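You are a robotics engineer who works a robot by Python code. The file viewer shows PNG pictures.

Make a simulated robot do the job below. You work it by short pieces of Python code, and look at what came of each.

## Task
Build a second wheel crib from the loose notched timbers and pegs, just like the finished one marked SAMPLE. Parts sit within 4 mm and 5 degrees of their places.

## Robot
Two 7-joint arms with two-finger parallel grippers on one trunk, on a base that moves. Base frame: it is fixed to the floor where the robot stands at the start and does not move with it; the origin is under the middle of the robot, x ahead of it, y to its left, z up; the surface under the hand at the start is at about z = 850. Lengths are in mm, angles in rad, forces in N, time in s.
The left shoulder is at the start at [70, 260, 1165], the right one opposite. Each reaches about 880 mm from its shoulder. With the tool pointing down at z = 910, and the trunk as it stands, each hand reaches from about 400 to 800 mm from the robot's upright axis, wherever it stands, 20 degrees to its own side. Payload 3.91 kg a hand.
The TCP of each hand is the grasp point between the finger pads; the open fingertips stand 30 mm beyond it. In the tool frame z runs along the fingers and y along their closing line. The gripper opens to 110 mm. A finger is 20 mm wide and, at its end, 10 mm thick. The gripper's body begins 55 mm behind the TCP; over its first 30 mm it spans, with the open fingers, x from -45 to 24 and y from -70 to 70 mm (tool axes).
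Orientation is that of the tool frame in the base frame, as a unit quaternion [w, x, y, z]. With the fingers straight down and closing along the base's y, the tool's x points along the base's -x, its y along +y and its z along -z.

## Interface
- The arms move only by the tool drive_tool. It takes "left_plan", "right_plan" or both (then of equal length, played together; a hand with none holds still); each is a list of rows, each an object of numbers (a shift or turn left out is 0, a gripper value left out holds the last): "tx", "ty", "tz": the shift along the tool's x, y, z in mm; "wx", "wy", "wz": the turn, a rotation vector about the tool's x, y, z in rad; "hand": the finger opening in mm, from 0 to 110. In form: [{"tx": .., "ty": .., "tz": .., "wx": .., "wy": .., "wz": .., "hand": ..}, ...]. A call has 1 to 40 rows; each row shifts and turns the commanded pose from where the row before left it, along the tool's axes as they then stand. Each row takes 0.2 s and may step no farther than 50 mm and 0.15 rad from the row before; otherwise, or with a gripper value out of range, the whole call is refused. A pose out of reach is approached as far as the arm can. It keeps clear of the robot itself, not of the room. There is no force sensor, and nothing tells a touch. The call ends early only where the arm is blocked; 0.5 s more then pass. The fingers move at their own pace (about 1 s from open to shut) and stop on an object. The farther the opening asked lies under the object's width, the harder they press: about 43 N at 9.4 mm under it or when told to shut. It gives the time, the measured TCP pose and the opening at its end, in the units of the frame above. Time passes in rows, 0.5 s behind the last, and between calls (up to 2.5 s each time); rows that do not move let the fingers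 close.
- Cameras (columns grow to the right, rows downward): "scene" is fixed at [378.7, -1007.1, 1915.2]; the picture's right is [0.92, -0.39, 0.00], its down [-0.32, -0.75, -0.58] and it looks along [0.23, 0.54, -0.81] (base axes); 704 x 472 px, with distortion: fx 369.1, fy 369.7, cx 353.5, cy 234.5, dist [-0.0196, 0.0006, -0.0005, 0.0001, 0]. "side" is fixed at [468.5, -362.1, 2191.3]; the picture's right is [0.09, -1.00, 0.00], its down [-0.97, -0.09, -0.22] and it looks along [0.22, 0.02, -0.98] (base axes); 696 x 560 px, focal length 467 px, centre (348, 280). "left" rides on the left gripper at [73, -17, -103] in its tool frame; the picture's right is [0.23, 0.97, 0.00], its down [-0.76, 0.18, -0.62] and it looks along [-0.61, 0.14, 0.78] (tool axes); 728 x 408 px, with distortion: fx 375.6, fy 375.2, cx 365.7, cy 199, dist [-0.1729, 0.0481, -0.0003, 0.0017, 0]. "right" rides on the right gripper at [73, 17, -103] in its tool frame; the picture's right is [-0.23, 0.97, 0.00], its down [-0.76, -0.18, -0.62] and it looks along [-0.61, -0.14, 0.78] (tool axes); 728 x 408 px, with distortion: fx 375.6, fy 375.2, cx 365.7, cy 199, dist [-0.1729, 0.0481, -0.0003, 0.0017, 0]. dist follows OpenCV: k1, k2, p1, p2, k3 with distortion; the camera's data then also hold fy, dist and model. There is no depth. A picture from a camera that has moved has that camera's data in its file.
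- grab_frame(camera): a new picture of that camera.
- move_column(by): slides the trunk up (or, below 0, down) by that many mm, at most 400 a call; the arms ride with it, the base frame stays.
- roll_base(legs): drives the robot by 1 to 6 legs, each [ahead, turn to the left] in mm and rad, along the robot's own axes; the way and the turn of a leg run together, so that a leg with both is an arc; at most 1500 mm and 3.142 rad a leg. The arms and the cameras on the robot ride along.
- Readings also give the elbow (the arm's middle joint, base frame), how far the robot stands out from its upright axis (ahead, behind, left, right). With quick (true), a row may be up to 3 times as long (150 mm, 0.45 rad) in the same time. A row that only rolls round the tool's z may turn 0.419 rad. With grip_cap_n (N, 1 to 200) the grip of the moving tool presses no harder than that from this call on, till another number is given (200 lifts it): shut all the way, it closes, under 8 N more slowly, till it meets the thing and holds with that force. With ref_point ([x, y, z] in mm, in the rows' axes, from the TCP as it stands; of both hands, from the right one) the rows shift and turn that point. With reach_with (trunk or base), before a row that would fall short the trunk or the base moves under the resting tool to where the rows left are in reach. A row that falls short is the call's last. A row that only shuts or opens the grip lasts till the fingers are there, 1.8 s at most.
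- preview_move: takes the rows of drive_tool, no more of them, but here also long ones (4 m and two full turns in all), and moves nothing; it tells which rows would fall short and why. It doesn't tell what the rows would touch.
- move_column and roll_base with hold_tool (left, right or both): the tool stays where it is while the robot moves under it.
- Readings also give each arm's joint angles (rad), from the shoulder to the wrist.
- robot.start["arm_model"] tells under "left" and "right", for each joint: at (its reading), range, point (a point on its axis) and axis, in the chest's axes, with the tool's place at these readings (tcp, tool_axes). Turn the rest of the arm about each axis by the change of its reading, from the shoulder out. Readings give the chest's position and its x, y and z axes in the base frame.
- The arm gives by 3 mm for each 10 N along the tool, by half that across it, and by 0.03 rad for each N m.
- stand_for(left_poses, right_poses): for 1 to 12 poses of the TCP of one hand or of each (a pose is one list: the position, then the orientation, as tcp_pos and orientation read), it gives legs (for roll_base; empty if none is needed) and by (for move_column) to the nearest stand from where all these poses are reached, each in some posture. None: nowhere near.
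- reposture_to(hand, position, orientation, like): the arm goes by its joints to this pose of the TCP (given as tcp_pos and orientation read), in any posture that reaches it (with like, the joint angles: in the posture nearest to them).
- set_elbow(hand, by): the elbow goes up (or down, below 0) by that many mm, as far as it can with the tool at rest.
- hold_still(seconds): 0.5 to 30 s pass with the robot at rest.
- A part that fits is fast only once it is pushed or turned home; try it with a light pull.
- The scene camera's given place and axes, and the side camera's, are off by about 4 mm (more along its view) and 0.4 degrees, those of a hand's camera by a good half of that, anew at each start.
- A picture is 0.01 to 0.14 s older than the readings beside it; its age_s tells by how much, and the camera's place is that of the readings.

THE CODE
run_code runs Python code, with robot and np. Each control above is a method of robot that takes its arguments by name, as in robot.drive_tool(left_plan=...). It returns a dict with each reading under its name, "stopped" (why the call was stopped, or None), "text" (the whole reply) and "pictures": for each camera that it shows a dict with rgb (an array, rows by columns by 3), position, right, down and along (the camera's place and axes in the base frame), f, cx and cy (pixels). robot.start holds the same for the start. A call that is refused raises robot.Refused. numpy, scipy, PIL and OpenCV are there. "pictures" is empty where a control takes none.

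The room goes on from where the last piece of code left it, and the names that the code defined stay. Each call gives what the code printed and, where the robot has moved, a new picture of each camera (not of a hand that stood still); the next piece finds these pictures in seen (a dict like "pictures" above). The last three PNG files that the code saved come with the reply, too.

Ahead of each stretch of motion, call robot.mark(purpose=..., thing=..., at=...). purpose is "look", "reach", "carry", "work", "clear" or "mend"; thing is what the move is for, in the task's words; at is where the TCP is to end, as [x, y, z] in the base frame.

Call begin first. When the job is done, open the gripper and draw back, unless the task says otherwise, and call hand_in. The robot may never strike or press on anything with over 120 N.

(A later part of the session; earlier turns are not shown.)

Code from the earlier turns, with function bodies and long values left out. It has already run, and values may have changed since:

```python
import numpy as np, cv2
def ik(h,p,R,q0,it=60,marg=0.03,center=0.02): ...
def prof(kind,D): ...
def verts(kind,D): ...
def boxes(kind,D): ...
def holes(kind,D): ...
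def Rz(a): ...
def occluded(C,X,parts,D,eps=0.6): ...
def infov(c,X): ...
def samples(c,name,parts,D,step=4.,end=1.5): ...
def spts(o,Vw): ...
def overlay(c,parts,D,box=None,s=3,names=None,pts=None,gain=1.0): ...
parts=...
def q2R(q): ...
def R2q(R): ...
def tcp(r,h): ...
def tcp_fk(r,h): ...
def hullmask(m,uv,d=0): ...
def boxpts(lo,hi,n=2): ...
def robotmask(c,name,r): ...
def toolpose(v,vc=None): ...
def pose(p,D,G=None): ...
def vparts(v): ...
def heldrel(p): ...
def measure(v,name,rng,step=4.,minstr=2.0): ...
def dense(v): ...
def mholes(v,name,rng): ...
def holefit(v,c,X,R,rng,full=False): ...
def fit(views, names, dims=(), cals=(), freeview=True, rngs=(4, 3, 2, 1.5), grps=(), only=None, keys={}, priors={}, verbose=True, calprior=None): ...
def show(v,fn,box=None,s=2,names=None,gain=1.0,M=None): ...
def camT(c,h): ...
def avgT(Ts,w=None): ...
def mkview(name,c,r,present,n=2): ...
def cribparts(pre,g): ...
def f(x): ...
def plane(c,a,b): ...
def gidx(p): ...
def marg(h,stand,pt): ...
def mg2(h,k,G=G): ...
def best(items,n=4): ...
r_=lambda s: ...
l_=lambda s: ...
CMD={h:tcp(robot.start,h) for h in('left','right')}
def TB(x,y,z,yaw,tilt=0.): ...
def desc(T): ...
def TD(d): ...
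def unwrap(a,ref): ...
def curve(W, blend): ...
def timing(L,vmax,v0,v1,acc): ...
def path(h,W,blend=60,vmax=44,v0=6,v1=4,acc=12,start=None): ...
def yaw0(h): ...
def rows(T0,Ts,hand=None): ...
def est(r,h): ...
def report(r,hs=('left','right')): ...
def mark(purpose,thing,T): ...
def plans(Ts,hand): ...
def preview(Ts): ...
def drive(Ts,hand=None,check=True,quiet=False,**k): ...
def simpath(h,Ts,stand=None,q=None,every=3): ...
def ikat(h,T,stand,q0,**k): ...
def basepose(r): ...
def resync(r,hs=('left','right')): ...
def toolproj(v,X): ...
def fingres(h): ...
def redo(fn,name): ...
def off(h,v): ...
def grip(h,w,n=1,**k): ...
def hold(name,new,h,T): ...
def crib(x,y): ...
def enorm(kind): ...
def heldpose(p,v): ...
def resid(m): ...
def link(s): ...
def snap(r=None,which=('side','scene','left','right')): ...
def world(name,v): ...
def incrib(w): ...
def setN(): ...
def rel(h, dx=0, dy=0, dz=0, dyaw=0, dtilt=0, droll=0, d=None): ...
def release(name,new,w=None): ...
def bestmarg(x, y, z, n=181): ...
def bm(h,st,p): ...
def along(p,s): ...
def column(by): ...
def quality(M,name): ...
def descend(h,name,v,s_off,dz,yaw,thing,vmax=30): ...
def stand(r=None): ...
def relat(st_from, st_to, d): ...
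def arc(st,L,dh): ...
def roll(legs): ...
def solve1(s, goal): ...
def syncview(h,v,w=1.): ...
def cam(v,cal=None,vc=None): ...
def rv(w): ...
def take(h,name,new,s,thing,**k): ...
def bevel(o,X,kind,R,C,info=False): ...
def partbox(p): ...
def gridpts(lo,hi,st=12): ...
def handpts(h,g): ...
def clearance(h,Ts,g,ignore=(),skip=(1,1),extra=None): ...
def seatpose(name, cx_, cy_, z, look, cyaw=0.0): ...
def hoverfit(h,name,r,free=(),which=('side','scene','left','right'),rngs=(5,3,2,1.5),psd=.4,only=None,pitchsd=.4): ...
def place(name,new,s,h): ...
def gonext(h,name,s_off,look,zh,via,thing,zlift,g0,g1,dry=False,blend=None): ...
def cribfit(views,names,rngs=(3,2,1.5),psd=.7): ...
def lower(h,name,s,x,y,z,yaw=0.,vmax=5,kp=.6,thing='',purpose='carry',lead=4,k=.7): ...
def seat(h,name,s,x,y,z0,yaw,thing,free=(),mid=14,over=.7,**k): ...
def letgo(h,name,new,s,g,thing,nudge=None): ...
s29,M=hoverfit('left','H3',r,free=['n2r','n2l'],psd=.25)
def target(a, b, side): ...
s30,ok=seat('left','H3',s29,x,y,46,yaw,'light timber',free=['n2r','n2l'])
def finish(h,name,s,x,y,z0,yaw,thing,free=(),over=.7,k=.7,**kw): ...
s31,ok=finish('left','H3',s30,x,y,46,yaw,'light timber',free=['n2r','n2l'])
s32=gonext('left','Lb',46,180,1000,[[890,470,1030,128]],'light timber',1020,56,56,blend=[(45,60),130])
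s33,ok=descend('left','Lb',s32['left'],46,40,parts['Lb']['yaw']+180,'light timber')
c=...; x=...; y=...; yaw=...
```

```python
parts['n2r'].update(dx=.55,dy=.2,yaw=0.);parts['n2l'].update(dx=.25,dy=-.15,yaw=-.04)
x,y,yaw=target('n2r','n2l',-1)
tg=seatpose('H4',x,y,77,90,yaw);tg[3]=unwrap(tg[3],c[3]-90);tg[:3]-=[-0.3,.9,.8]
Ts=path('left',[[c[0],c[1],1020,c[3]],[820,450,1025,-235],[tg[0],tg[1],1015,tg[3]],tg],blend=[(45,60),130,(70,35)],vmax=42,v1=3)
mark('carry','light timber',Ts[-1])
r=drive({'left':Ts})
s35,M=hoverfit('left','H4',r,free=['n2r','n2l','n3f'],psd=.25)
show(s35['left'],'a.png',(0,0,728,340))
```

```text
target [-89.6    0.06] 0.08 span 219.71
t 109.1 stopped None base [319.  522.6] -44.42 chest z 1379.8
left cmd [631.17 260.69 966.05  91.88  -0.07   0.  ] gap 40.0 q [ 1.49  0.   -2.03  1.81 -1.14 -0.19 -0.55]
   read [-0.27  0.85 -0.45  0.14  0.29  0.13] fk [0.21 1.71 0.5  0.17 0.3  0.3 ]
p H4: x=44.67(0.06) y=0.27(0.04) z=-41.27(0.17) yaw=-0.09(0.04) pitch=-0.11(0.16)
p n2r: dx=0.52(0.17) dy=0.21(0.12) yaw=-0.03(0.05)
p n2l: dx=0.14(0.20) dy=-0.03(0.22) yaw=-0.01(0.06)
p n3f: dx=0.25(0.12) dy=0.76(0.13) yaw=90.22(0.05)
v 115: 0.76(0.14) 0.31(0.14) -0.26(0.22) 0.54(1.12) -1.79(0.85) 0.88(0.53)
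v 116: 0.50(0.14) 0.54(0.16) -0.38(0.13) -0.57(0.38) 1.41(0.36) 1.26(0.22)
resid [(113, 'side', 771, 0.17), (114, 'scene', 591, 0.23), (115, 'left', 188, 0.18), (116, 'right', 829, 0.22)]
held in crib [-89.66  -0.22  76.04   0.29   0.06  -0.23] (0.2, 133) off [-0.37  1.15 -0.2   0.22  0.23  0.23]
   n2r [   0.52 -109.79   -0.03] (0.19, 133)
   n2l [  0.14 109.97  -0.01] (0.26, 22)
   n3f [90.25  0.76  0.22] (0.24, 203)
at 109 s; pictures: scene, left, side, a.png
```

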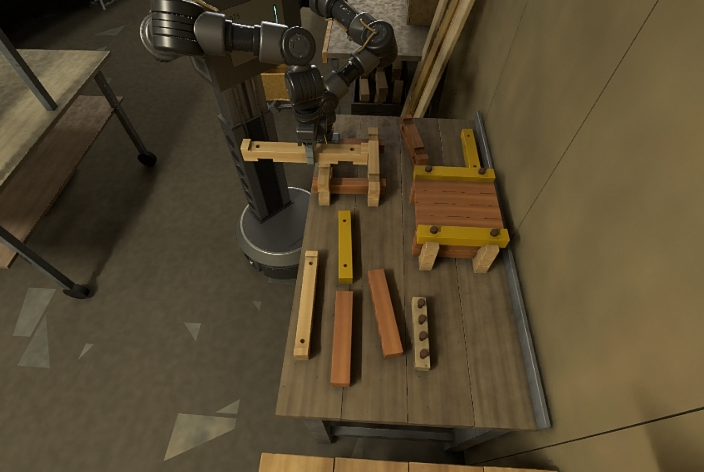

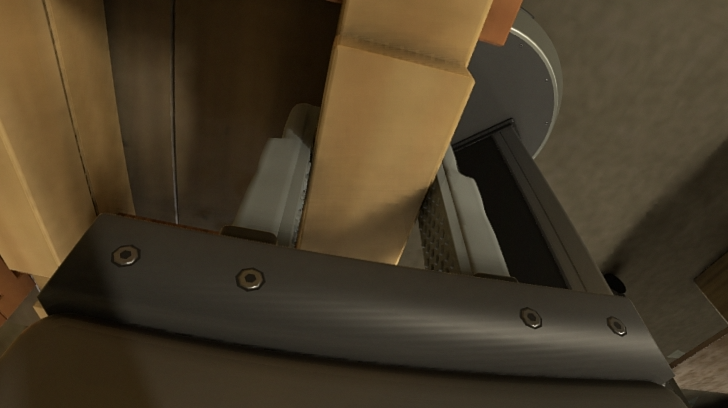

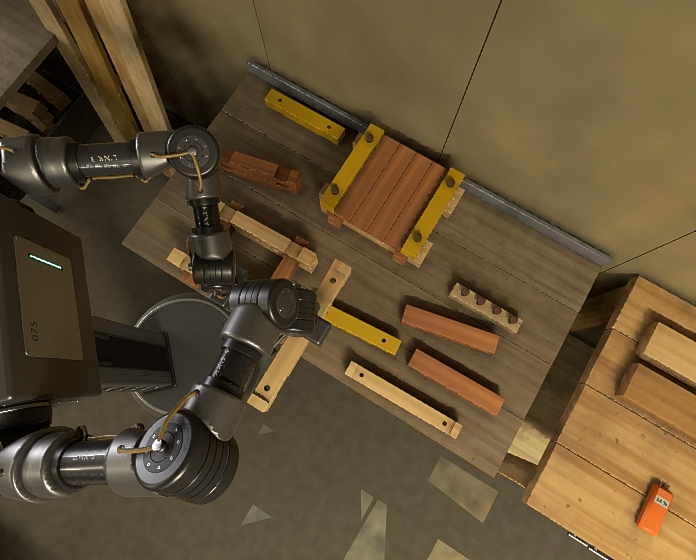

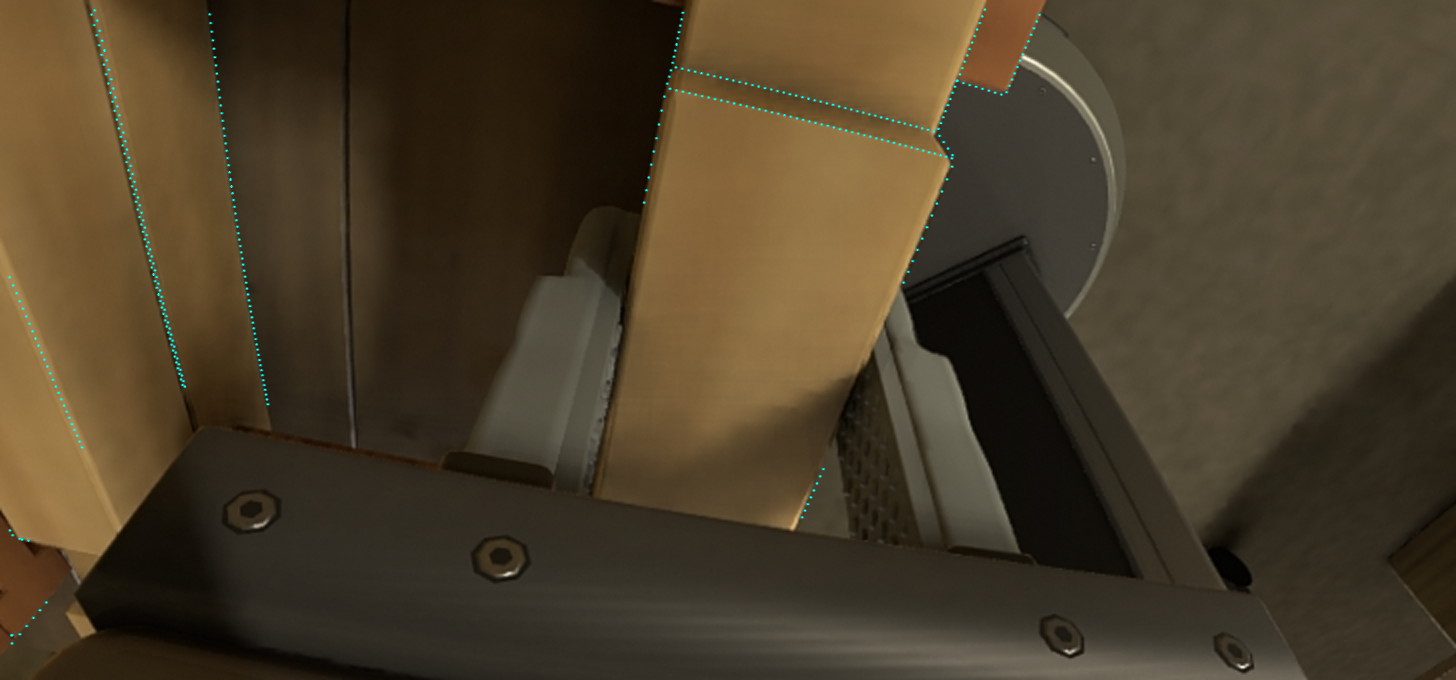

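```python
def seat(h,name,s,x,y,z0,yaw,thing,free=(),mid=14,over=.7,**k):
    r=lower(h,name,s,x,y,z0+mid,yaw,thing=thing,k=.55)
    s,M=hoverfit(h,name,r,free=free,psd=.15,rngs=(3,2,1.5),**k);w=incrib(world(name,s[h]))
    if abs(w[2]-z0-mid)>2.0 or max(abs(w[0]-x),abs(w[1]-y))>2.0 or abs(w[4])>.8: print('NOT FREE');return s,False
    return finish(h,name,s,x,y,z0,yaw,thing,free,over,k=.55,**k)
x,y,yaw=target('n2r','n2l',-1)
s36,ok=seat('left','H4',s35,x,y+.1,46,yaw,'light timber',free=['n2r','n2l'])
show(s36['left'],'a.png',(0,0,728,340));show(s36['scene'],'b.png',(300,110,400,220),9)
```

```text
target [-89.67   0.12] 0.1 span 219.72
t 110.4 stopped None base [319.  522.6] -44.42 chest z 1379.8
left cmd [631.16 260.93 950.01  91.68  -0.1    0.  ] gap 40.0 q [ 1.45 -0.   -2.05  1.77 -1.13 -0.21 -0.59]
   read [-0.47  1.5   0.39 -0.08  0.03  0.32] fk [ 0.09  2.29  0.58 -0.09 -0.05  0.16]
p H4: x=44.66(0.06) y=0.26(0.04) z=-41.21(0.17) yaw=-0.09(0.04) pitch=-0.12(0.16)
p n2r: dx=0.53(0.12) dy=0.23(0.10) yaw=-0.03(0.03)
p n2l: dx=0.18(0.13) dy=-0.04(0.14) yaw=-0.00(0.04)
v 119: 0.40(0.12) 0.15(0.13) -0.59(0.17) 1.41(0.98) -0.98(0.84) -0.17(0.53)
v 120: 0.20(0.14) 0.33(0.16) -0.38(0.13) -0.46(0.37) 1.02(0.36) 1.40(0.21)
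resid [(117, 'side', 774, 0.17), (118, 'scene', 588, 0.22), (119, 'left', 187, 0.15), (120, 'right', 824, 0.23)]
held in crib [-89.27   0.33  60.45  -0.24  -0.27  -0.3 ] (0.19, 127) off [-0.46  1.23 -0.07 -0.13 -0.05  0.3 ]
   n2r [   0.53 -109.77   -0.03] (0.17, 142)
   n2l [  0.18 109.96  -0.  ] (0.23, 27)
t 111.9 stopped None base [319.  522.6] -44.42 chest z 1379.8
left cmd [630.95 260.87 934.86  92.02  -0.02   0.  ] gap 40.0 q [ 1.42 -0.01 -2.06  1.74 -1.11 -0.23 -0.61]
   read [0.54 1.29 2.84 0.06 0.14 0.19] fk [0.25 1.37 1.27 0.03 0.15 0.14]
p H4: x=44.66(0.06) y=0.26(0.04) z=-41.23(0.17) yaw=-0.08(0.04) pitch=-0.11(0.17)
p n2r: dx=0.50(0.16) dy=0.05(0.13) yaw=0.04(0.05)
p n2l: dx=0.29(0.17) dy=-0.00(0.22) yaw=0.02(0.06)
v 123: -0.16(0.14) 0.23(0.16) -1.61(0.20) 0.78(1.05) -0.16(0.91) -1.73(0.74)
v 124: 0.23(0.15) 0.38(0.16) -0.45(0.13) -0.56(0.38) 0.97(0.36) 1.44(0.21)
resid [(121, 'side', 775, 0.17), (122, 'scene', 589, 0.22), (123, 'left', 189, 0.18), (124, 'right', 818, 0.22)]
held in crib [-89.75   0.07  45.75   0.19  -0.09  -0.17] (0.18, 126) off [-0.29  1.16  0.55 -0.04  0.04  0.17]
   n2r [   0.5  -109.95    0.04] (0.22, 153)
   n2l [  0.29 110.     0.02] (0.26, 31)
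seated True
at 112 s; pictures: scene, left, side, a.png, b.png
```

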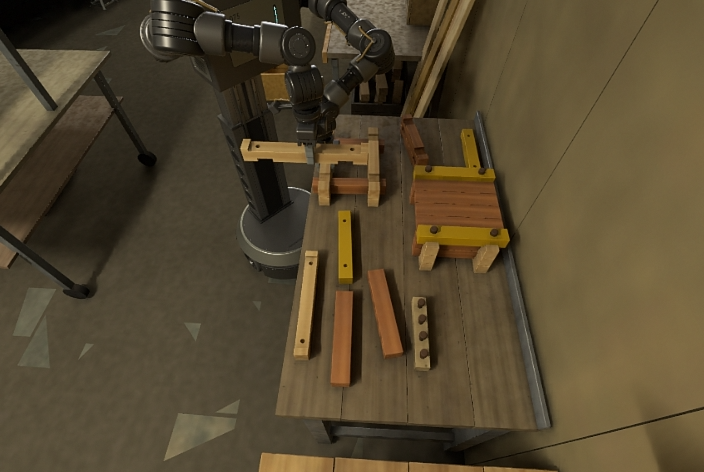

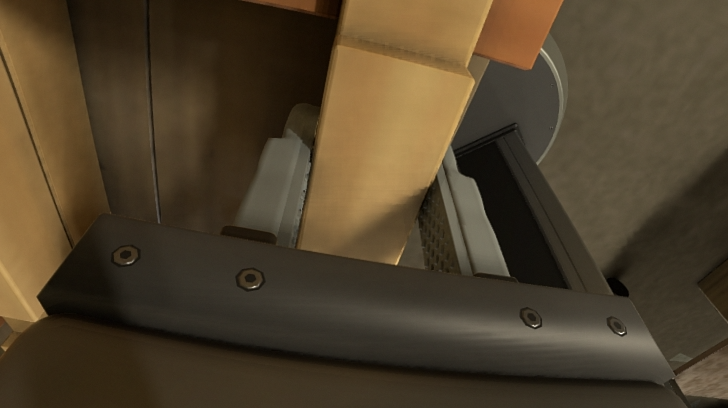

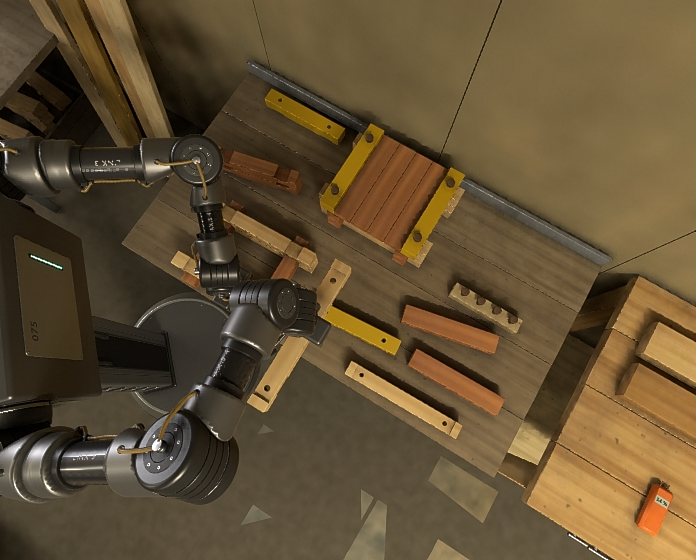

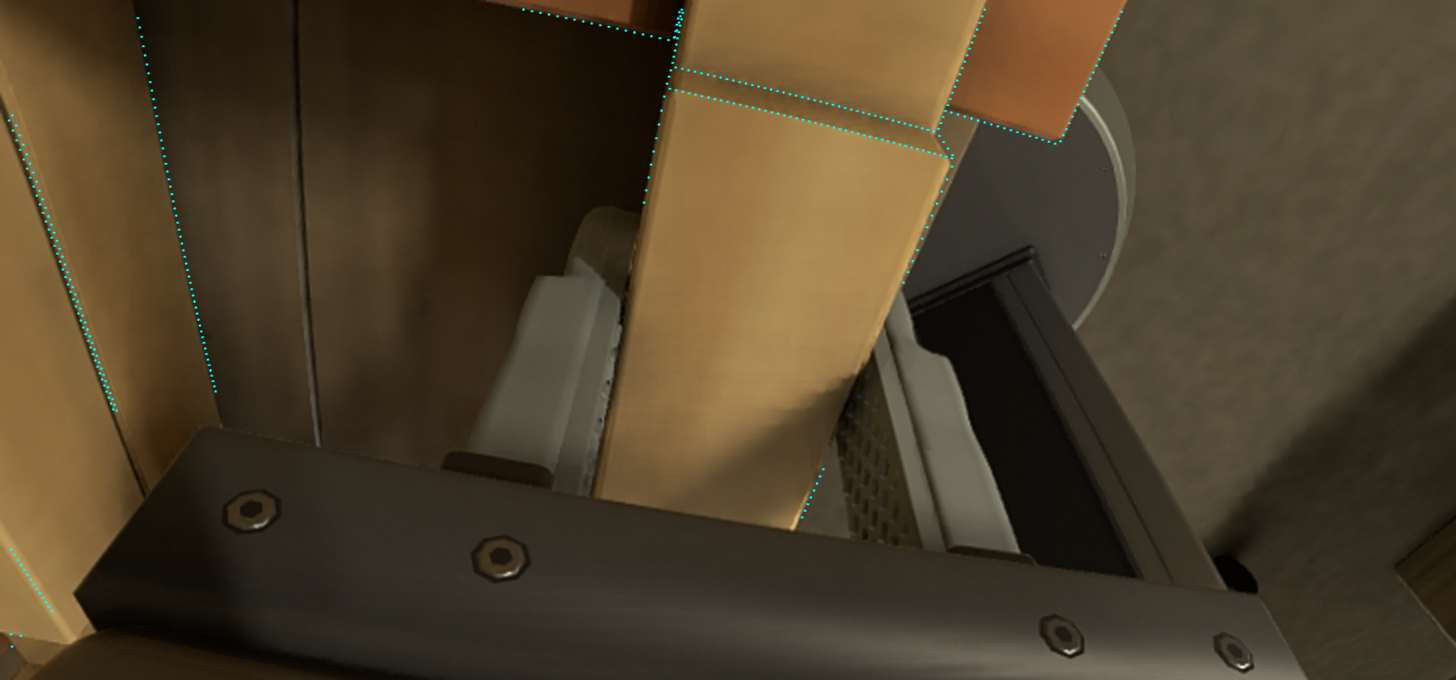

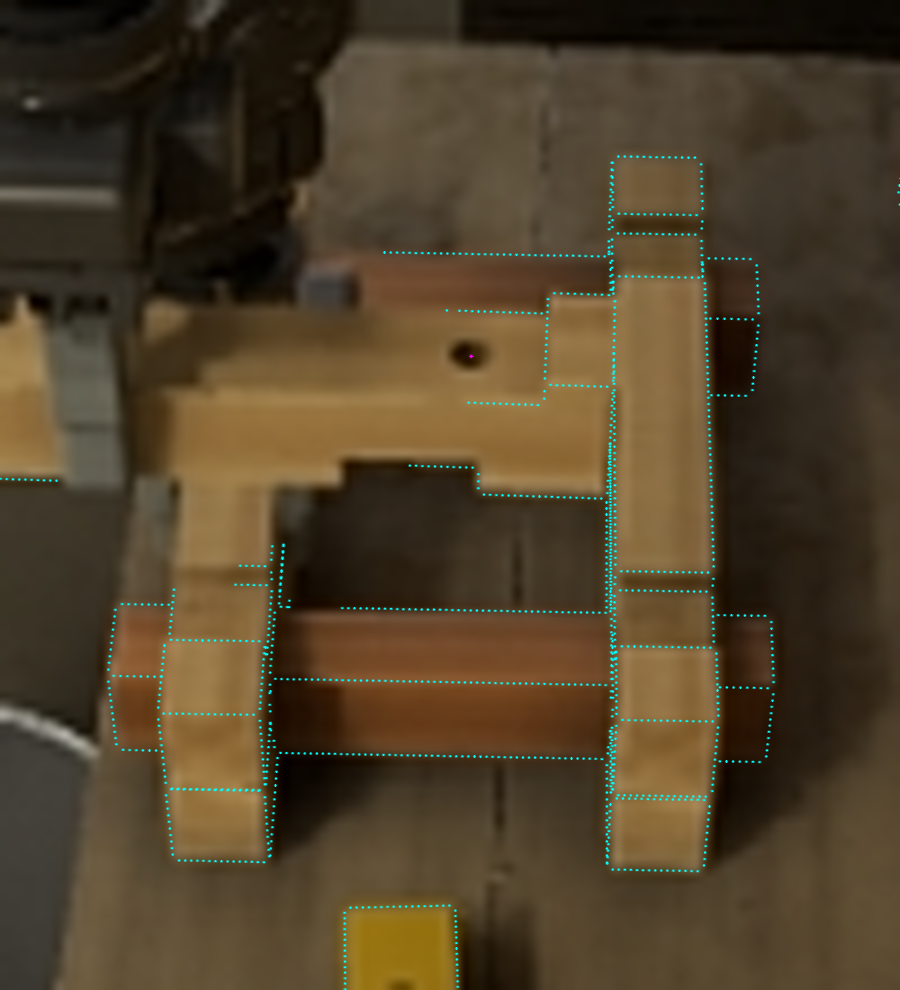

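```python
letgo('left','H4','n3n',s36,56,'light timber')
s37=gonext('left','R1t',-29,0,1035,[],'red cross timber',1025,56,56,blend=[(50,90)])
M=cribfit(list(s37.values()),['n3n','n3f'],psd=.3)
s38,ok=descend('left','R1t',s37['left'],-29,40,parts['R1t']['yaw'],'red cross timber')
if ok:
    s39=take('left','R1t','H5',s38,'red cross timber')
    x,y,yaw=target('n3n','n3f',-1)
    c=desc(CMD['left']);tg=seatpose('H5',x,y,99,180,yaw);tg[3]=unwrap(tg[3],c[3]+80);tg[:3]-=[0.2,1.3,1.2];print(c,tg)
    Ts=path('left',[[c[0],c[1],1020,c[3]],[810,330,1035,140],[tg[0],tg[1],1030,tg[3]],tg],blend=[(45,60),100,(60,30)],vmax=42,v1=3)
    clearance('left',Ts,40);simpath('left',Ts);preview({'left':Ts})
```

```text
t 112.4 stopped None base [319.  522.6] -44.42 chest z 1379.8
left cmd [630.95 260.87 934.86  92.02  -0.02   0.  ] gap 55.8 q [ 1.42 -0.01 -2.06  1.74 -1.11 -0.23 -0.61]
   read [0.72 0.93 2.64 0.06 0.14 0.19] fk [ 0.08  1.22  1.3  -0.03  0.12  0.09]
clear n3n:7 n3n:7 n3n:33 n3n:53 n3n:64 n3f:59 n3f:60 n3f:61 n3f:63 R1t:64 R1t:65 R1t:66 R1t:66
t 115.6 stopped None base [319.  522.6] -44.42 chest z 1379.4
left cmd [ 977.25  415.81 1035.    102.09    0.      0.  ] gap 55.8 q [ 1.71  0.76 -2.13  1.58 -1.1   0.1  -1.34]
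   read [-0.59  0.68  3.3  -0.22  0.27 -0.21] fk [-0.04  1.58  2.38 -0.29  0.26 -0.06]
p R1t: x=970.93(0.20) y=443.93(0.25) yaw=102.01(0.07)
v 127: 0.45(0.28) -0.48(0.26) -0.37(0.25) -0.96(1.09) -0.65(0.90) -0.40(0.87)
resid [(127, 'left', 204, 0.27), (125, 'side', 689, 0.17), (126, 'scene', 525, 0.25)]
off [-0.22  0.43  2.51 -0.24  0.32 -0.06] (0.27, 207)
   n3n [-90.15  -0.3   46.     0.16] (0.12, 76)
   n3f [90.36  0.85 46.    0.14] (0.22, 329)
t 117.2 stopped None base [319.  522.6] -44.42 chest z 1383.5
left cmd [977.14 415.18 930.96 102.23  -0.24   0.04] gap 55.8 q [ 1.49  0.67 -2.17  1.39 -0.93  0.04 -1.4 ]
   read [ 0.59  0.28  1.04  0.13 -0.08 -0.08] fk [-0.88 -0.62  1.77  0.13 -0.04 -0.1 ]
p R1t: x=971.05(0.16) y=443.61(0.14) yaw=102.29(0.10)
v 129: 0.40(0.14) -0.35(0.17) -0.46(0.17) -0.68(0.93) -0.68(0.81) -0.66(0.55)
resid [(129, 'left', 299, 0.21), (130, 'side', 819, 0.16), (131, 'scene', 593, 0.23)]
moved 0.12 -0.32 along -29.31 lateral -0.56 dz -1.51 dyaw 0.02 quality (0.27, 169) off [ 0.7  -0.08  1.03  0.08  0.02 -0.  ]
t 118.0 stopped None base [319.  522.6] -44.42 chest z 1383.5
left cmd [977.14 415.18 930.96 102.23  -0.24   0.04] gap 39.6 q [ 1.48  0.67 -2.16  1.39 -0.93  0.04 -1.4 ]
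   read [ 0.19  0.64  0.84  0.13 -0.08 -0.08] fk [-1.49 -0.97  1.72  0.1   0.03 -0.14]
held {'kind': 'red', 'hand': 'left', 'x': 29.162116389287096, 'y': 0.0, 'z': -38.60376113570815, 'yaw': 0.0, 'pitch': 0.21525753392834332, 'roll': 0.0} was y 0.58 yaw -0.02
p H5: x=29.14(0.08) y=0.18(0.06) yaw=-0.05(0.07) z=-39.07(0.15)
v 132: 0.55(0.18) -0.67(0.22) -0.62(0.23) 0.09(1.06) 0.33(0.93) -1.04(0.58)
resid [(132, 'left', 287, 0.24)]
(0.44, 108)
target [   0.39 -109.73] 0.37 span 180.48
[977.14 415.18 930.96 102.23  -0.24   0.04] [751.33 199.6  985.37 182.12  -0.22   0.  ]
clear R1b:9 R1b:32 R1b:65 s5n:73 n3f:48 n3f:49 n3f:52 n3f:53 n3f:54 n3n:54 n3n:53 n3n:52 n3n:49 n3n:34 n3n:15 n3n:6
0 [ 1.43  0.71 -2.01  1.39 -1.04 -0.01 -1.46] 0.0 [977.14 415.18 942.42 102.23]
3 [ 1.55  0.75 -1.9   1.61 -1.23 -0.03 -1.16] 0.0 [ 944.84  398.71 1021.36  109.53]
6 [ 1.6   0.57 -1.95  1.81 -1.21 -0.06 -0.42] 0.0 [ 850.72  347.52 1031.01  131.73]
9 [ 1.62  0.36 -1.98  1.77 -1.18 -0.03  0.14] 0.0 [ 791.41  286.67 1033.21  153.92]
12 [ 1.61  0.16 -1.97  1.55 -1.17  0.04  0.53] 0.0 [ 759.87  218.58 1028.81  175.99]
15 [ 1.5   0.09 -1.97  1.4  -1.16  0.    0.56] 0.0 [ 751.33  199.6   985.37 -177.88]
every row is in reach
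at 118 s; pictures: scene, left, side
```

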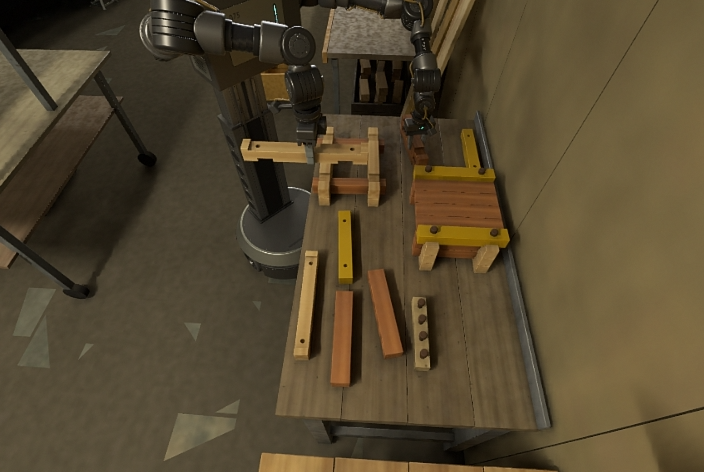

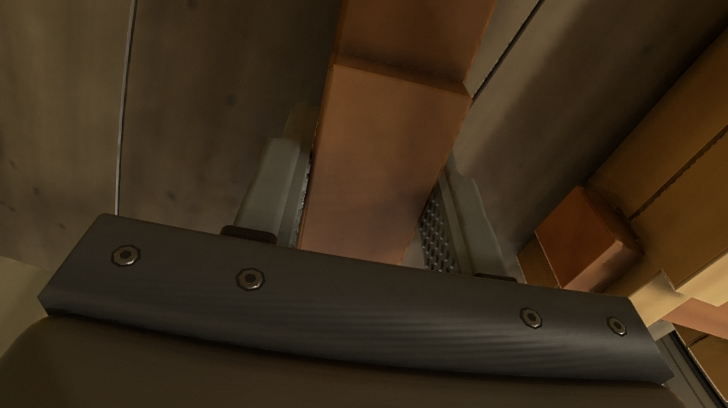

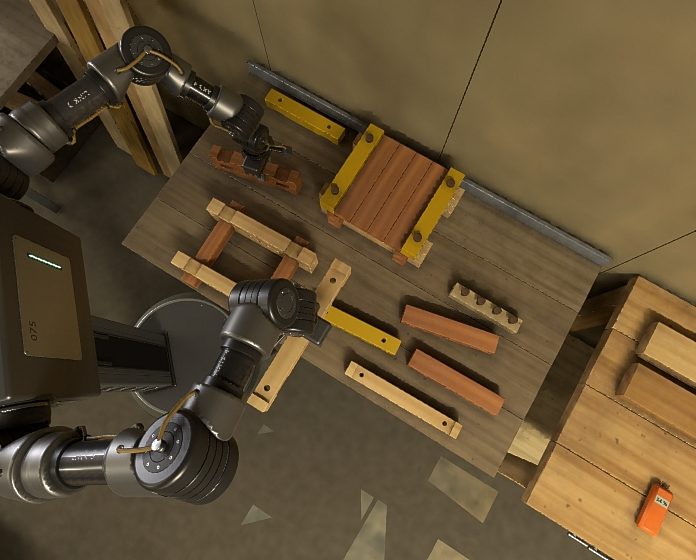

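```python
mark('carry','red cross timber',Ts[-1])
r=drive({'left':Ts})
s40,M=hoverfit('left','H5',r,free=['n3n','n3f'],psd=.25)
x,y,yaw=target('n3n','n3f',-1);w=incrib(world('H5',s40['left']))
if max(abs(w[0]-x),abs(w[1]-y))<2.5 and quality(M,'H5')[0]<.5 and quality(M,'n3f')[0]<.5:
    s41,ok=seat('left','H5',s40,x,y,69,yaw*.8,'red cross timber',free=['n3n','n3f'])
    show(s41['left'],'a.png',(0,0,728,340));show(s41['right'],'b.png',(440,0,728,160),5)
```

```text
t 121.6 stopped None base [319.  522.6] -44.42 chest z 1383.4
left cmd [ 751.33  199.6   985.37 -177.88   -0.22    0.  ] gap 39.6 q [ 1.49  0.1  -1.94  1.41 -1.19 -0.03  0.56]
   read [-0.72  1.72  1.83 -0.14  0.4  -0.31] fk [-1.06  0.15  2.14 -0.14  0.38 -0.31]
p H5: x=29.16(0.07) y=0.26(0.04) z=-38.29(0.13) yaw=-0.05(0.04) pitch=0.65(0.15)
p n3n: dx=-0.33(0.12) dy=-0.22(0.15) yaw=90.15(0.04)
p n3f: dx=0.72(0.12) dy=0.69(0.11) yaw=90.19(0.04)
v 135: -0.15(0.09) 0.46(0.11) -0.40(0.11) -0.60(0.45) -0.66(0.67) 0.23(0.31)
v 136: 0.00(0.16) 0.51(0.16) -0.51(0.12) -1.03(0.36) 0.52(0.42) 1.48(0.24)
resid [(133, 'side', 740, 0.16), (134, 'scene', 570, 0.25), (135, 'left', 473, 0.22), (136, 'right', 690, 0.21)]
held in crib [  -0.27 -109.9    99.05    0.29    0.87    0.27] (0.2, 207) off [-1.03  1.31  0.9  -0.08  0.44 -0.27]
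   n3n [-90.33  -0.22   0.15] (0.22, 60)
   n3f [90.72  0.69  0.19] (0.2, 77)
target [   0.52 -109.77] 0.29 span 181.14
t 122.9 stopped None base [319.  522.6] -44.42 chest z 1382.7
left cmd [ 751.77  199.69  969.32 -177.94   -0.74    0.  ] gap 39.6 q [ 1.46  0.1  -1.95  1.37 -1.16 -0.03  0.53]
   read [-0.77 -0.29  2.28  0.04  0.2  -0.23] fk [ 1.03 -1.26  1.51  0.12  0.24 -0.35]
p H5: x=29.21(0.07) y=0.23(0.04) z=-38.03(0.13) yaw=-0.06(0.04) pitch=0.44(0.15)
p n3n: dx=-0.33(0.10) dy=-0.25(0.12) yaw=90.15(0.03)
p n3f: dx=0.77(0.09) dy=0.50(0.10) yaw=90.20(0.03)
v 139: 0.72(0.08) 0.39(0.11) -0.84(0.10) -1.38(0.54) -0.39(0.67) 0.84(0.32)
v 140: -0.79(0.16) 0.52(0.16) -0.40(0.12) -0.79(0.36) -0.24(0.42) 0.23(0.23)
resid [(137, 'side', 739, 0.16), (138, 'scene', 569, 0.24), (139, 'left', 449, 0.19), (140, 'right', 679, 0.22)]
held in crib [   0.2  -110.84   83.48    0.39    0.      0.21] (0.18, 196) off [-0.33  0.3   0.69  0.1   0.3  -0.21]
   n3n [-90.33  -0.25   0.15] (0.16, 49)
   n3f [90.77  0.5   0.2 ] (0.12, 95)
t 124.3 stopped None base [319.  522.6] -44.42 chest z 1383.4
left cmd [ 751.93  200.28  954.14 -178.1    -0.74    0.  ] gap 39.6 q [ 1.44  0.09 -1.96  1.34 -1.14 -0.04  0.5 ]
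   read [ 1.03 -1.26  2.56  0.09  0.31 -0.21] fk [ 1.65  0.65  2.69  0.1   0.39 -0.28]
p H5: x=29.25(0.07) y=0.23(0.04) z=-37.98(0.13) yaw=-0.07(0.04) pitch=0.36(0.15)
p n3n: dx=-0.29(0.13) dy=-0.31(0.18) yaw=90.13(0.05)
p n3f: dx=0.48(0.12) dy=0.29(0.11) yaw=90.11(0.04)
v 143: -0.53(0.09) 0.90(0.10) -0.87(0.09) 0.68(0.49) -0.06(0.61) 0.37(0.33)
v 144: -0.64(0.16) 0.25(0.16) -0.65(0.12) -0.70(0.36) -0.09(0.42) 0.23(0.24)
resid [(141, 'side', 741, 0.16), (142, 'scene', 570, 0.24), (143, 'left', 450, 0.23), (144, 'right', 647, 0.21)]
held in crib [   0.21 -110.48   69.11    0.25   -0.02    0.2 ] (0.22, 192) off [-0.42 -0.01  1.43  0.12  0.35 -0.2 ]
   n3n [-90.29  -0.31   0.13] (0.15, 46)
   n3f [90.48  0.29  0.11] (0.19, 110)
seated True
at 124 s; pictures: scene, left, side, a.png, b.png
```

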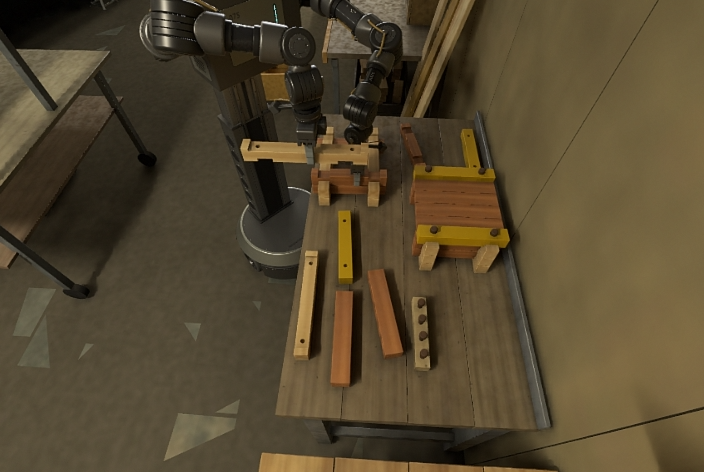

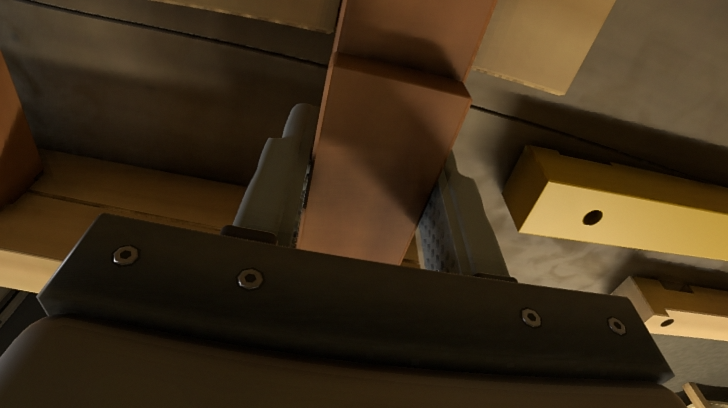

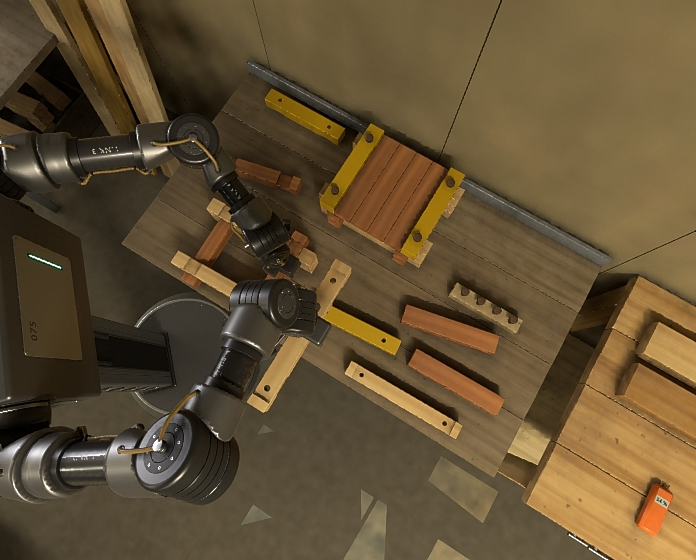

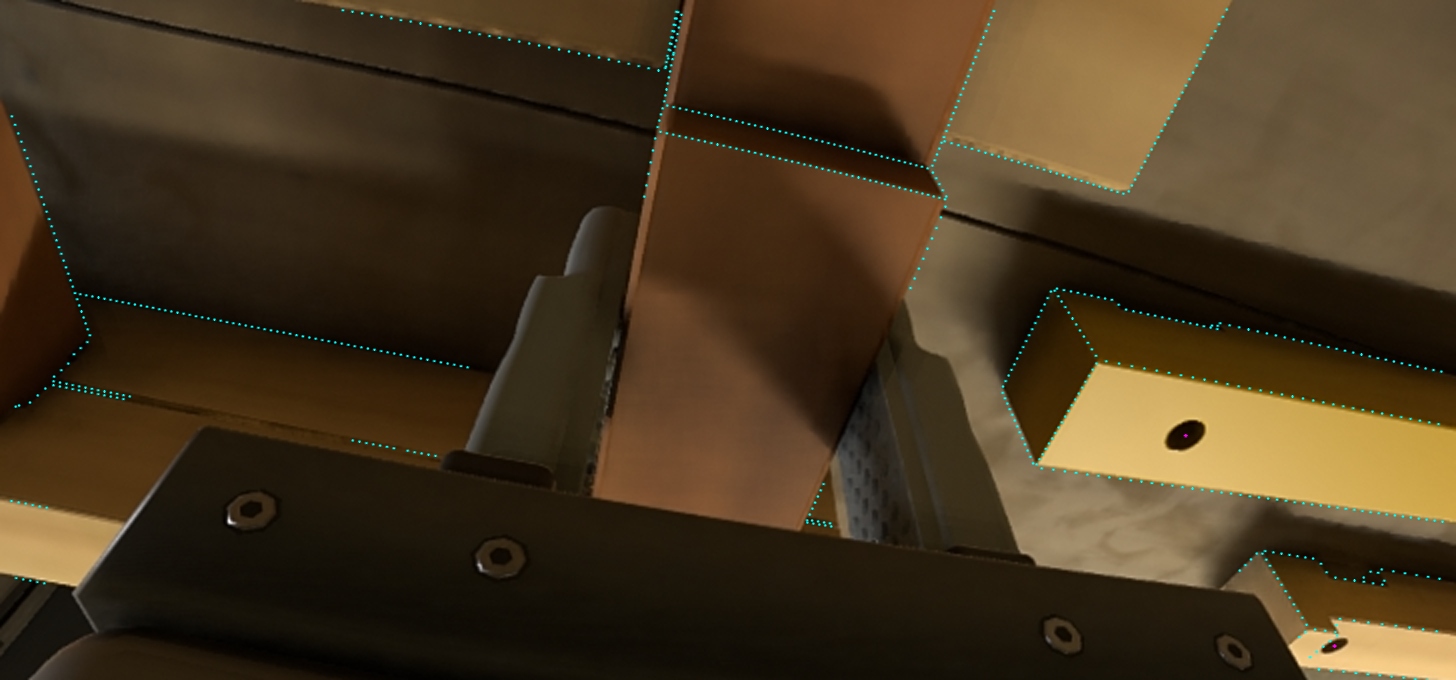

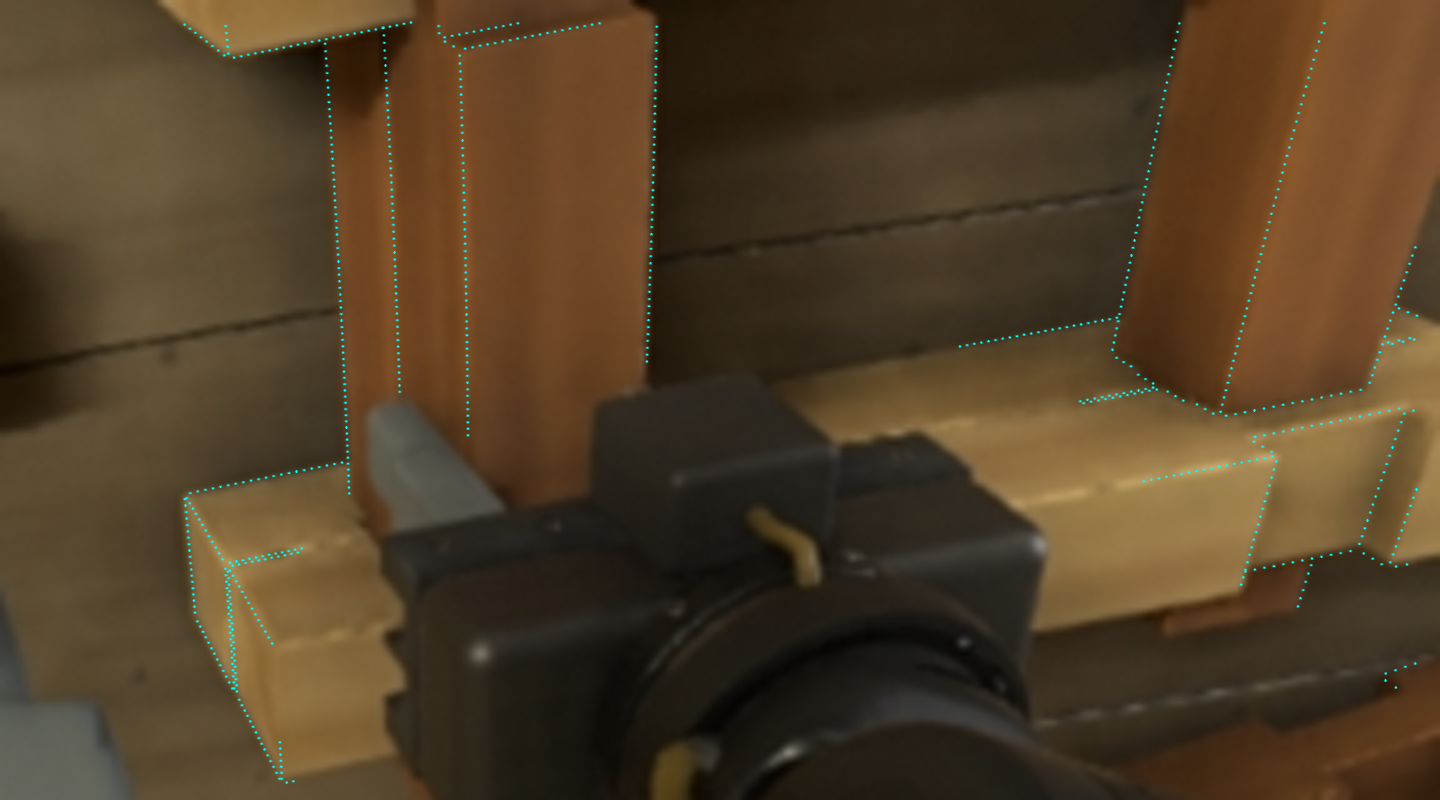

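```python
letgo('left','H5','n4r',s41,56,'red cross timber',nudge=(0,.4,.5));parts['n4r']['dy']+=.2
s42=gonext('left','R1b',-29,0,1000,[[830,330,1040,135]],'red cross timber',1035,56,56,blend=[(40,60),100])
M=cribfit(list(s42.values()),['n3n','n3f','n4r'],psd=.3)
s43,ok=descend('left','R1b',s42['left'],-29,40,parts['R1b']['yaw'],'red cross timber')
if ok:
    s44=take('left','R1b','H6',s43,'red cross timber')
    x,y,yaw=target('n3n','n3f',1)
    c=desc(CMD['left']);tg=seatpose('H6',x,y,99,180,yaw);tg[3]=unwrap(tg[3],c[3]+80);tg[:3]-=[-0.2,1.,1.];tg[4]-=.3;print(c,tg)
    Ts=path('left',[[c[0],c[1],1020,c[3]],[830,420,1020,160],[tg[0],tg[1],1015,tg[3]],tg],blend=[(45,60),60,(40,20)],vmax=42,v1=3)
    clearance('left',Ts,40);simpath('left',Ts);preview({'left':Ts})
```

```text
t 125.3 stopped None base [319.  522.6] -44.42 chest z 1383.4
left cmd [ 751.91  200.68  954.64 -178.1    -0.74    0.  ] gap 56.0 q [ 1.44  0.09 -1.96  1.34 -1.14 -0.03  0.5 ]
   read [ 0.96 -1.26  2.46  0.09 -0.02 -0.28] fk [ 1.1   0.18  2.87  0.01 -0.11 -0.31]
clear n4r:7 n4r:7 n4r:31 n4r:42 n4r:42 n4r:42 n4r:43 n4r:43 n4r:43 n4r:43 n4r:43 n4r:43 n4r:43 n4r:44 n4r:44 n4r:44 n4r:44 n4r:44 n4r:44 n4r:44 n4r:44 n4r:45 n4r:45 n4r:46 n4r:47 n4r:48 n4r:49 n4r:51 n4r:53 n4r:56 n4r:60 n4r:64 n3f:69 n3f:69 n3f:69 n3f:69 n3f:69 n3f:70 n3f:70 n3f:69 n3f:63 n3f:59 n3f:74 R1b:83 R1b:78 R1b:76
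Traceback (most recent call last):
  File "code59", line 3, in <module>
    s42=gonext('left','R1b',-29,0,1000,[[830,330,1040,135]],'red cross timber',1035,56,56,blend=[(40,60),100])
  File "code45", line 12, in gonext
    mark('reach',thing,Ts[-1]);r=drive({h:Ts},hand={h:{4:g1}} if g1!=g0 else None)
                                 ~~~~~^^^^^^^^^^^^^^^^^^^^^^^^^^^^^^^^^^^^^^^^^^^^
Refused: the rows must be a list of 1 to 40 entries
at 125 s; pictures: scene, left, side
```

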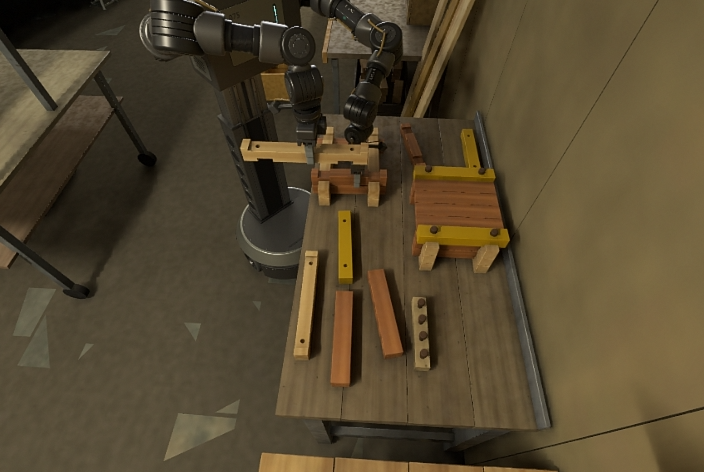

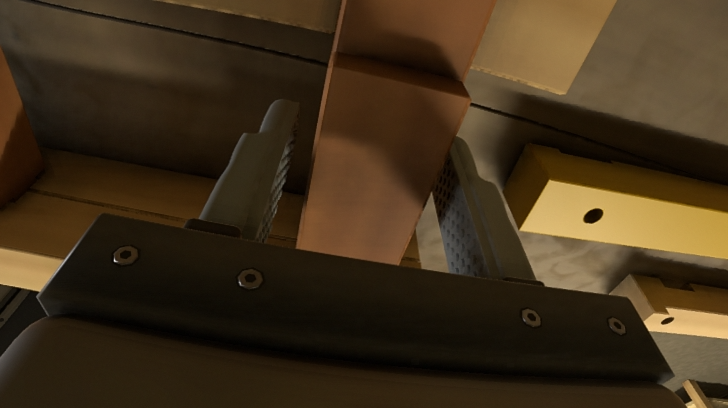

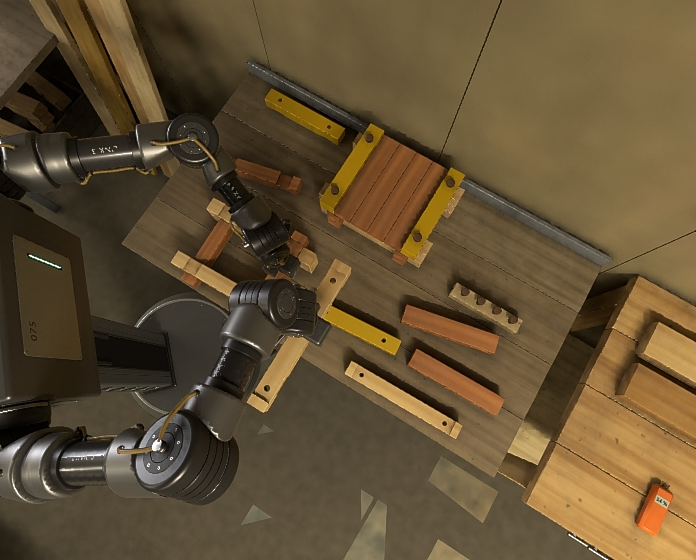

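```python
def path(h,W,blend=60,vmax=44,v0=6,v1=4,acc=12,start=None):
    d0=desc(start or CMD[h]);W=[np.array(list(w)+[0]*(6-len(w)),float) for w in W];prev=d0[3]
    for w in W: w[3]=prev=unwrap(w[3],prev)
    P,s=curve([d0]+W,blend)
    ss=timing(s[-1],vmax,v0,v1,acc)
    return [TD([np.interp(x,s,P[:,k]) for k in range(6)]) for x in ss[1:]]
s42=gonext('left','R1b',-29,0,1000,[[830,330,1040,135]],'red cross timber',1035,56,56,blend=[(40,60),100])
M=cribfit(list(s42.values()),['n3n','n3f','n4r'],psd=.3)
s43,ok=descend('left','R1b',s42['left'],-29,40,parts['R1b']['yaw'],'red cross timber')
if ok:
    s44=take('left','R1b','H6',s43,'red cross timber')
    x,y,yaw=target('n3n','n3f',1)
    c=desc(CMD['left']);tg=seatpose('H6',x,y,99,180,yaw);tg[:3]-=[-0.2,1.,1.];tg[4]-=.3;print(c,tg)
    Ts=path('left',[[c[0],c[1],1020,c[3]],[830,420,1020,160],[tg[0],tg[1],1015,tg[3]],tg],blend=[(45,60),60,(40,20)],vmax=42,v1=3)
    clearance('left',Ts,40);simpath('left',Ts);preview({'left':Ts})
```

```text
clear n4r:7 n4r:7 n4r:25 n4r:42 n4r:44 n4r:45 n4r:53 n4r:67 n3f:64 n3f:59 n3f:61 n3f:77 R1b:82 R1b:78 R1b:76
t 129.0 stopped None base [319.  522.6] -44.42 chest z 1377.4
left cmd [ 977.36  416.11 1000.    102.05    0.      0.  ] gap 56.0 q [ 1.68  0.73 -2.2   1.55 -1.01  0.09 -1.33]
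   read [-0.07  0.25  1.9   0.15  0.32  0.04] fk [ 0.31  1.51  3.58  0.01  0.17 -0.02]
p R1b: x=970.97(0.19) y=443.96(0.27) yaw=102.11(0.08)
v 147: 0.78(0.28) 0.57(0.27) -0.29(0.24) 0.17(1.08) -0.38(0.95) 0.12(0.90)
resid [(147, 'left', 209, 0.25), (145, 'side', 672, 0.16), (146, 'scene', 516, 0.24)]
off [-0.08  0.75  1.45  0.09  0.24  0.01] (0.23, 210)
   n3n [-90.24  -0.36  46.     0.11] (0.15, 65)
   n3f [90.32  0.36 46.    0.01] (0.27, 295)
   n4r [  -0.15 -109.86   69.      0.25] (0.27, 169)
t 130.8 stopped None base [319.  522.6] -44.42 chest z 1379.2
left cmd [977.17 415.01 886.96 102.06  -0.14   0.  ] gap 56.0 q [ 1.39  0.64 -2.15  1.29 -0.87  0.04 -1.45]
   read [0.7  1.06 3.94 0.13 0.3  0.02] fk [ 0.86  0.25  2.82  0.03  0.26 -0.07]
p R1b: x=971.14(0.17) y=443.84(0.16) yaw=102.11(0.09)
v 149: 0.66(0.15) -0.73(0.18) -0.61(0.14) -0.06(1.03) 0.12(1.00) 0.01(1.03)
resid [(149, 'left', 242, 0.18), (150, 'side', 813, 0.16), (151, 'scene', 615, 0.23)]
moved 0.17 -0.11 along -29.34 lateral -0.81 dz 1.01 dyaw 0.02 quality (0.14, 161) off [0.92 0.31 2.55 0.07 0.33 0.02]
t 131.5 stopped None base [319.  522.6] -44.42 chest z 1379.0
left cmd [977.17 415.01 886.96 102.06  -0.14   0.  ] gap 40.2 q [ 1.39  0.64 -2.15  1.29 -0.87  0.04 -1.45]
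   read [0.39 0.8  3.54 0.13 0.3  0.02] fk [ 0.6  -0.2   2.51  0.09  0.26 -0.08]
held {'kind': 'red', 'hand': 'left', 'x': 29.476437139461243, 'y': 0.0, 'z': -40.91993236466096, 'yaw': 0.0, 'pitch': -0.18370275878248934, 'roll': 0.0} was y 0.82 yaw -0.02
p H6: x=29.47(0.07) y=0.27(0.05) yaw=-0.04(0.06) z=-40.75(0.14)
v 152: 0.69(0.21) -0.86(0.24) -0.65(0.21) 0.37(1.13) 0.65(1.05) -0.49(1.12)
resid [(152, 'left', 228, 0.17)]
(0.11, 110)
target [ -0.08 110.  ] 0.23 span 180.76
[977.17 415.01 886.96 102.06  -0.14   0.  ] [ 745.04  419.54  987.25 -178.02   -0.12   -0.  ]
clear n2l:61 n2l:76 s5n:87 s5n:88 s5n:89 n3f:68 n3f:47 n3f:40 n3f:39 n3f:39 n3f:39 n3f:39 n3f:37 n3f:36 n3f:30 n3f:14 n3f:6
0 [ 1.34  0.68 -1.99  1.29 -0.99 -0.03 -1.51] 0.1 [977.17 415.01 898.14 102.06]
3 [ 1.48  0.77 -1.87  1.49 -1.21 -0.04 -1.42] 0.0 [975.72 415.06 992.99 102.63]
6 [ 1.57  0.79 -1.92  1.76 -1.22 -0.06 -0.83] 0.0 [ 922.6   416.86 1020.    123.54]
9 [ 1.58  0.76 -1.96  1.95 -1.22 -0.13 -0.24] 0.0 [ 867.15  418.74 1020.    145.37]
12 [ 1.58  0.68 -1.99  2.14 -1.21 -0.21  0.4 ] 0.0 [ 801.71  419.81 1018.29  167.21]
15 [ 1.53  0.55 -2.04  2.23 -1.19 -0.32  0.86] 0.0 [ 745.07  419.54  995.56 -178.03]
16 [ 1.5   0.55 -2.04  2.21 -1.19 -0.34  0.84] 0.0 [ 745.04  419.54  987.25 -178.02]
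every row is in reach
at 132 s; pictures: scene, left, side
```

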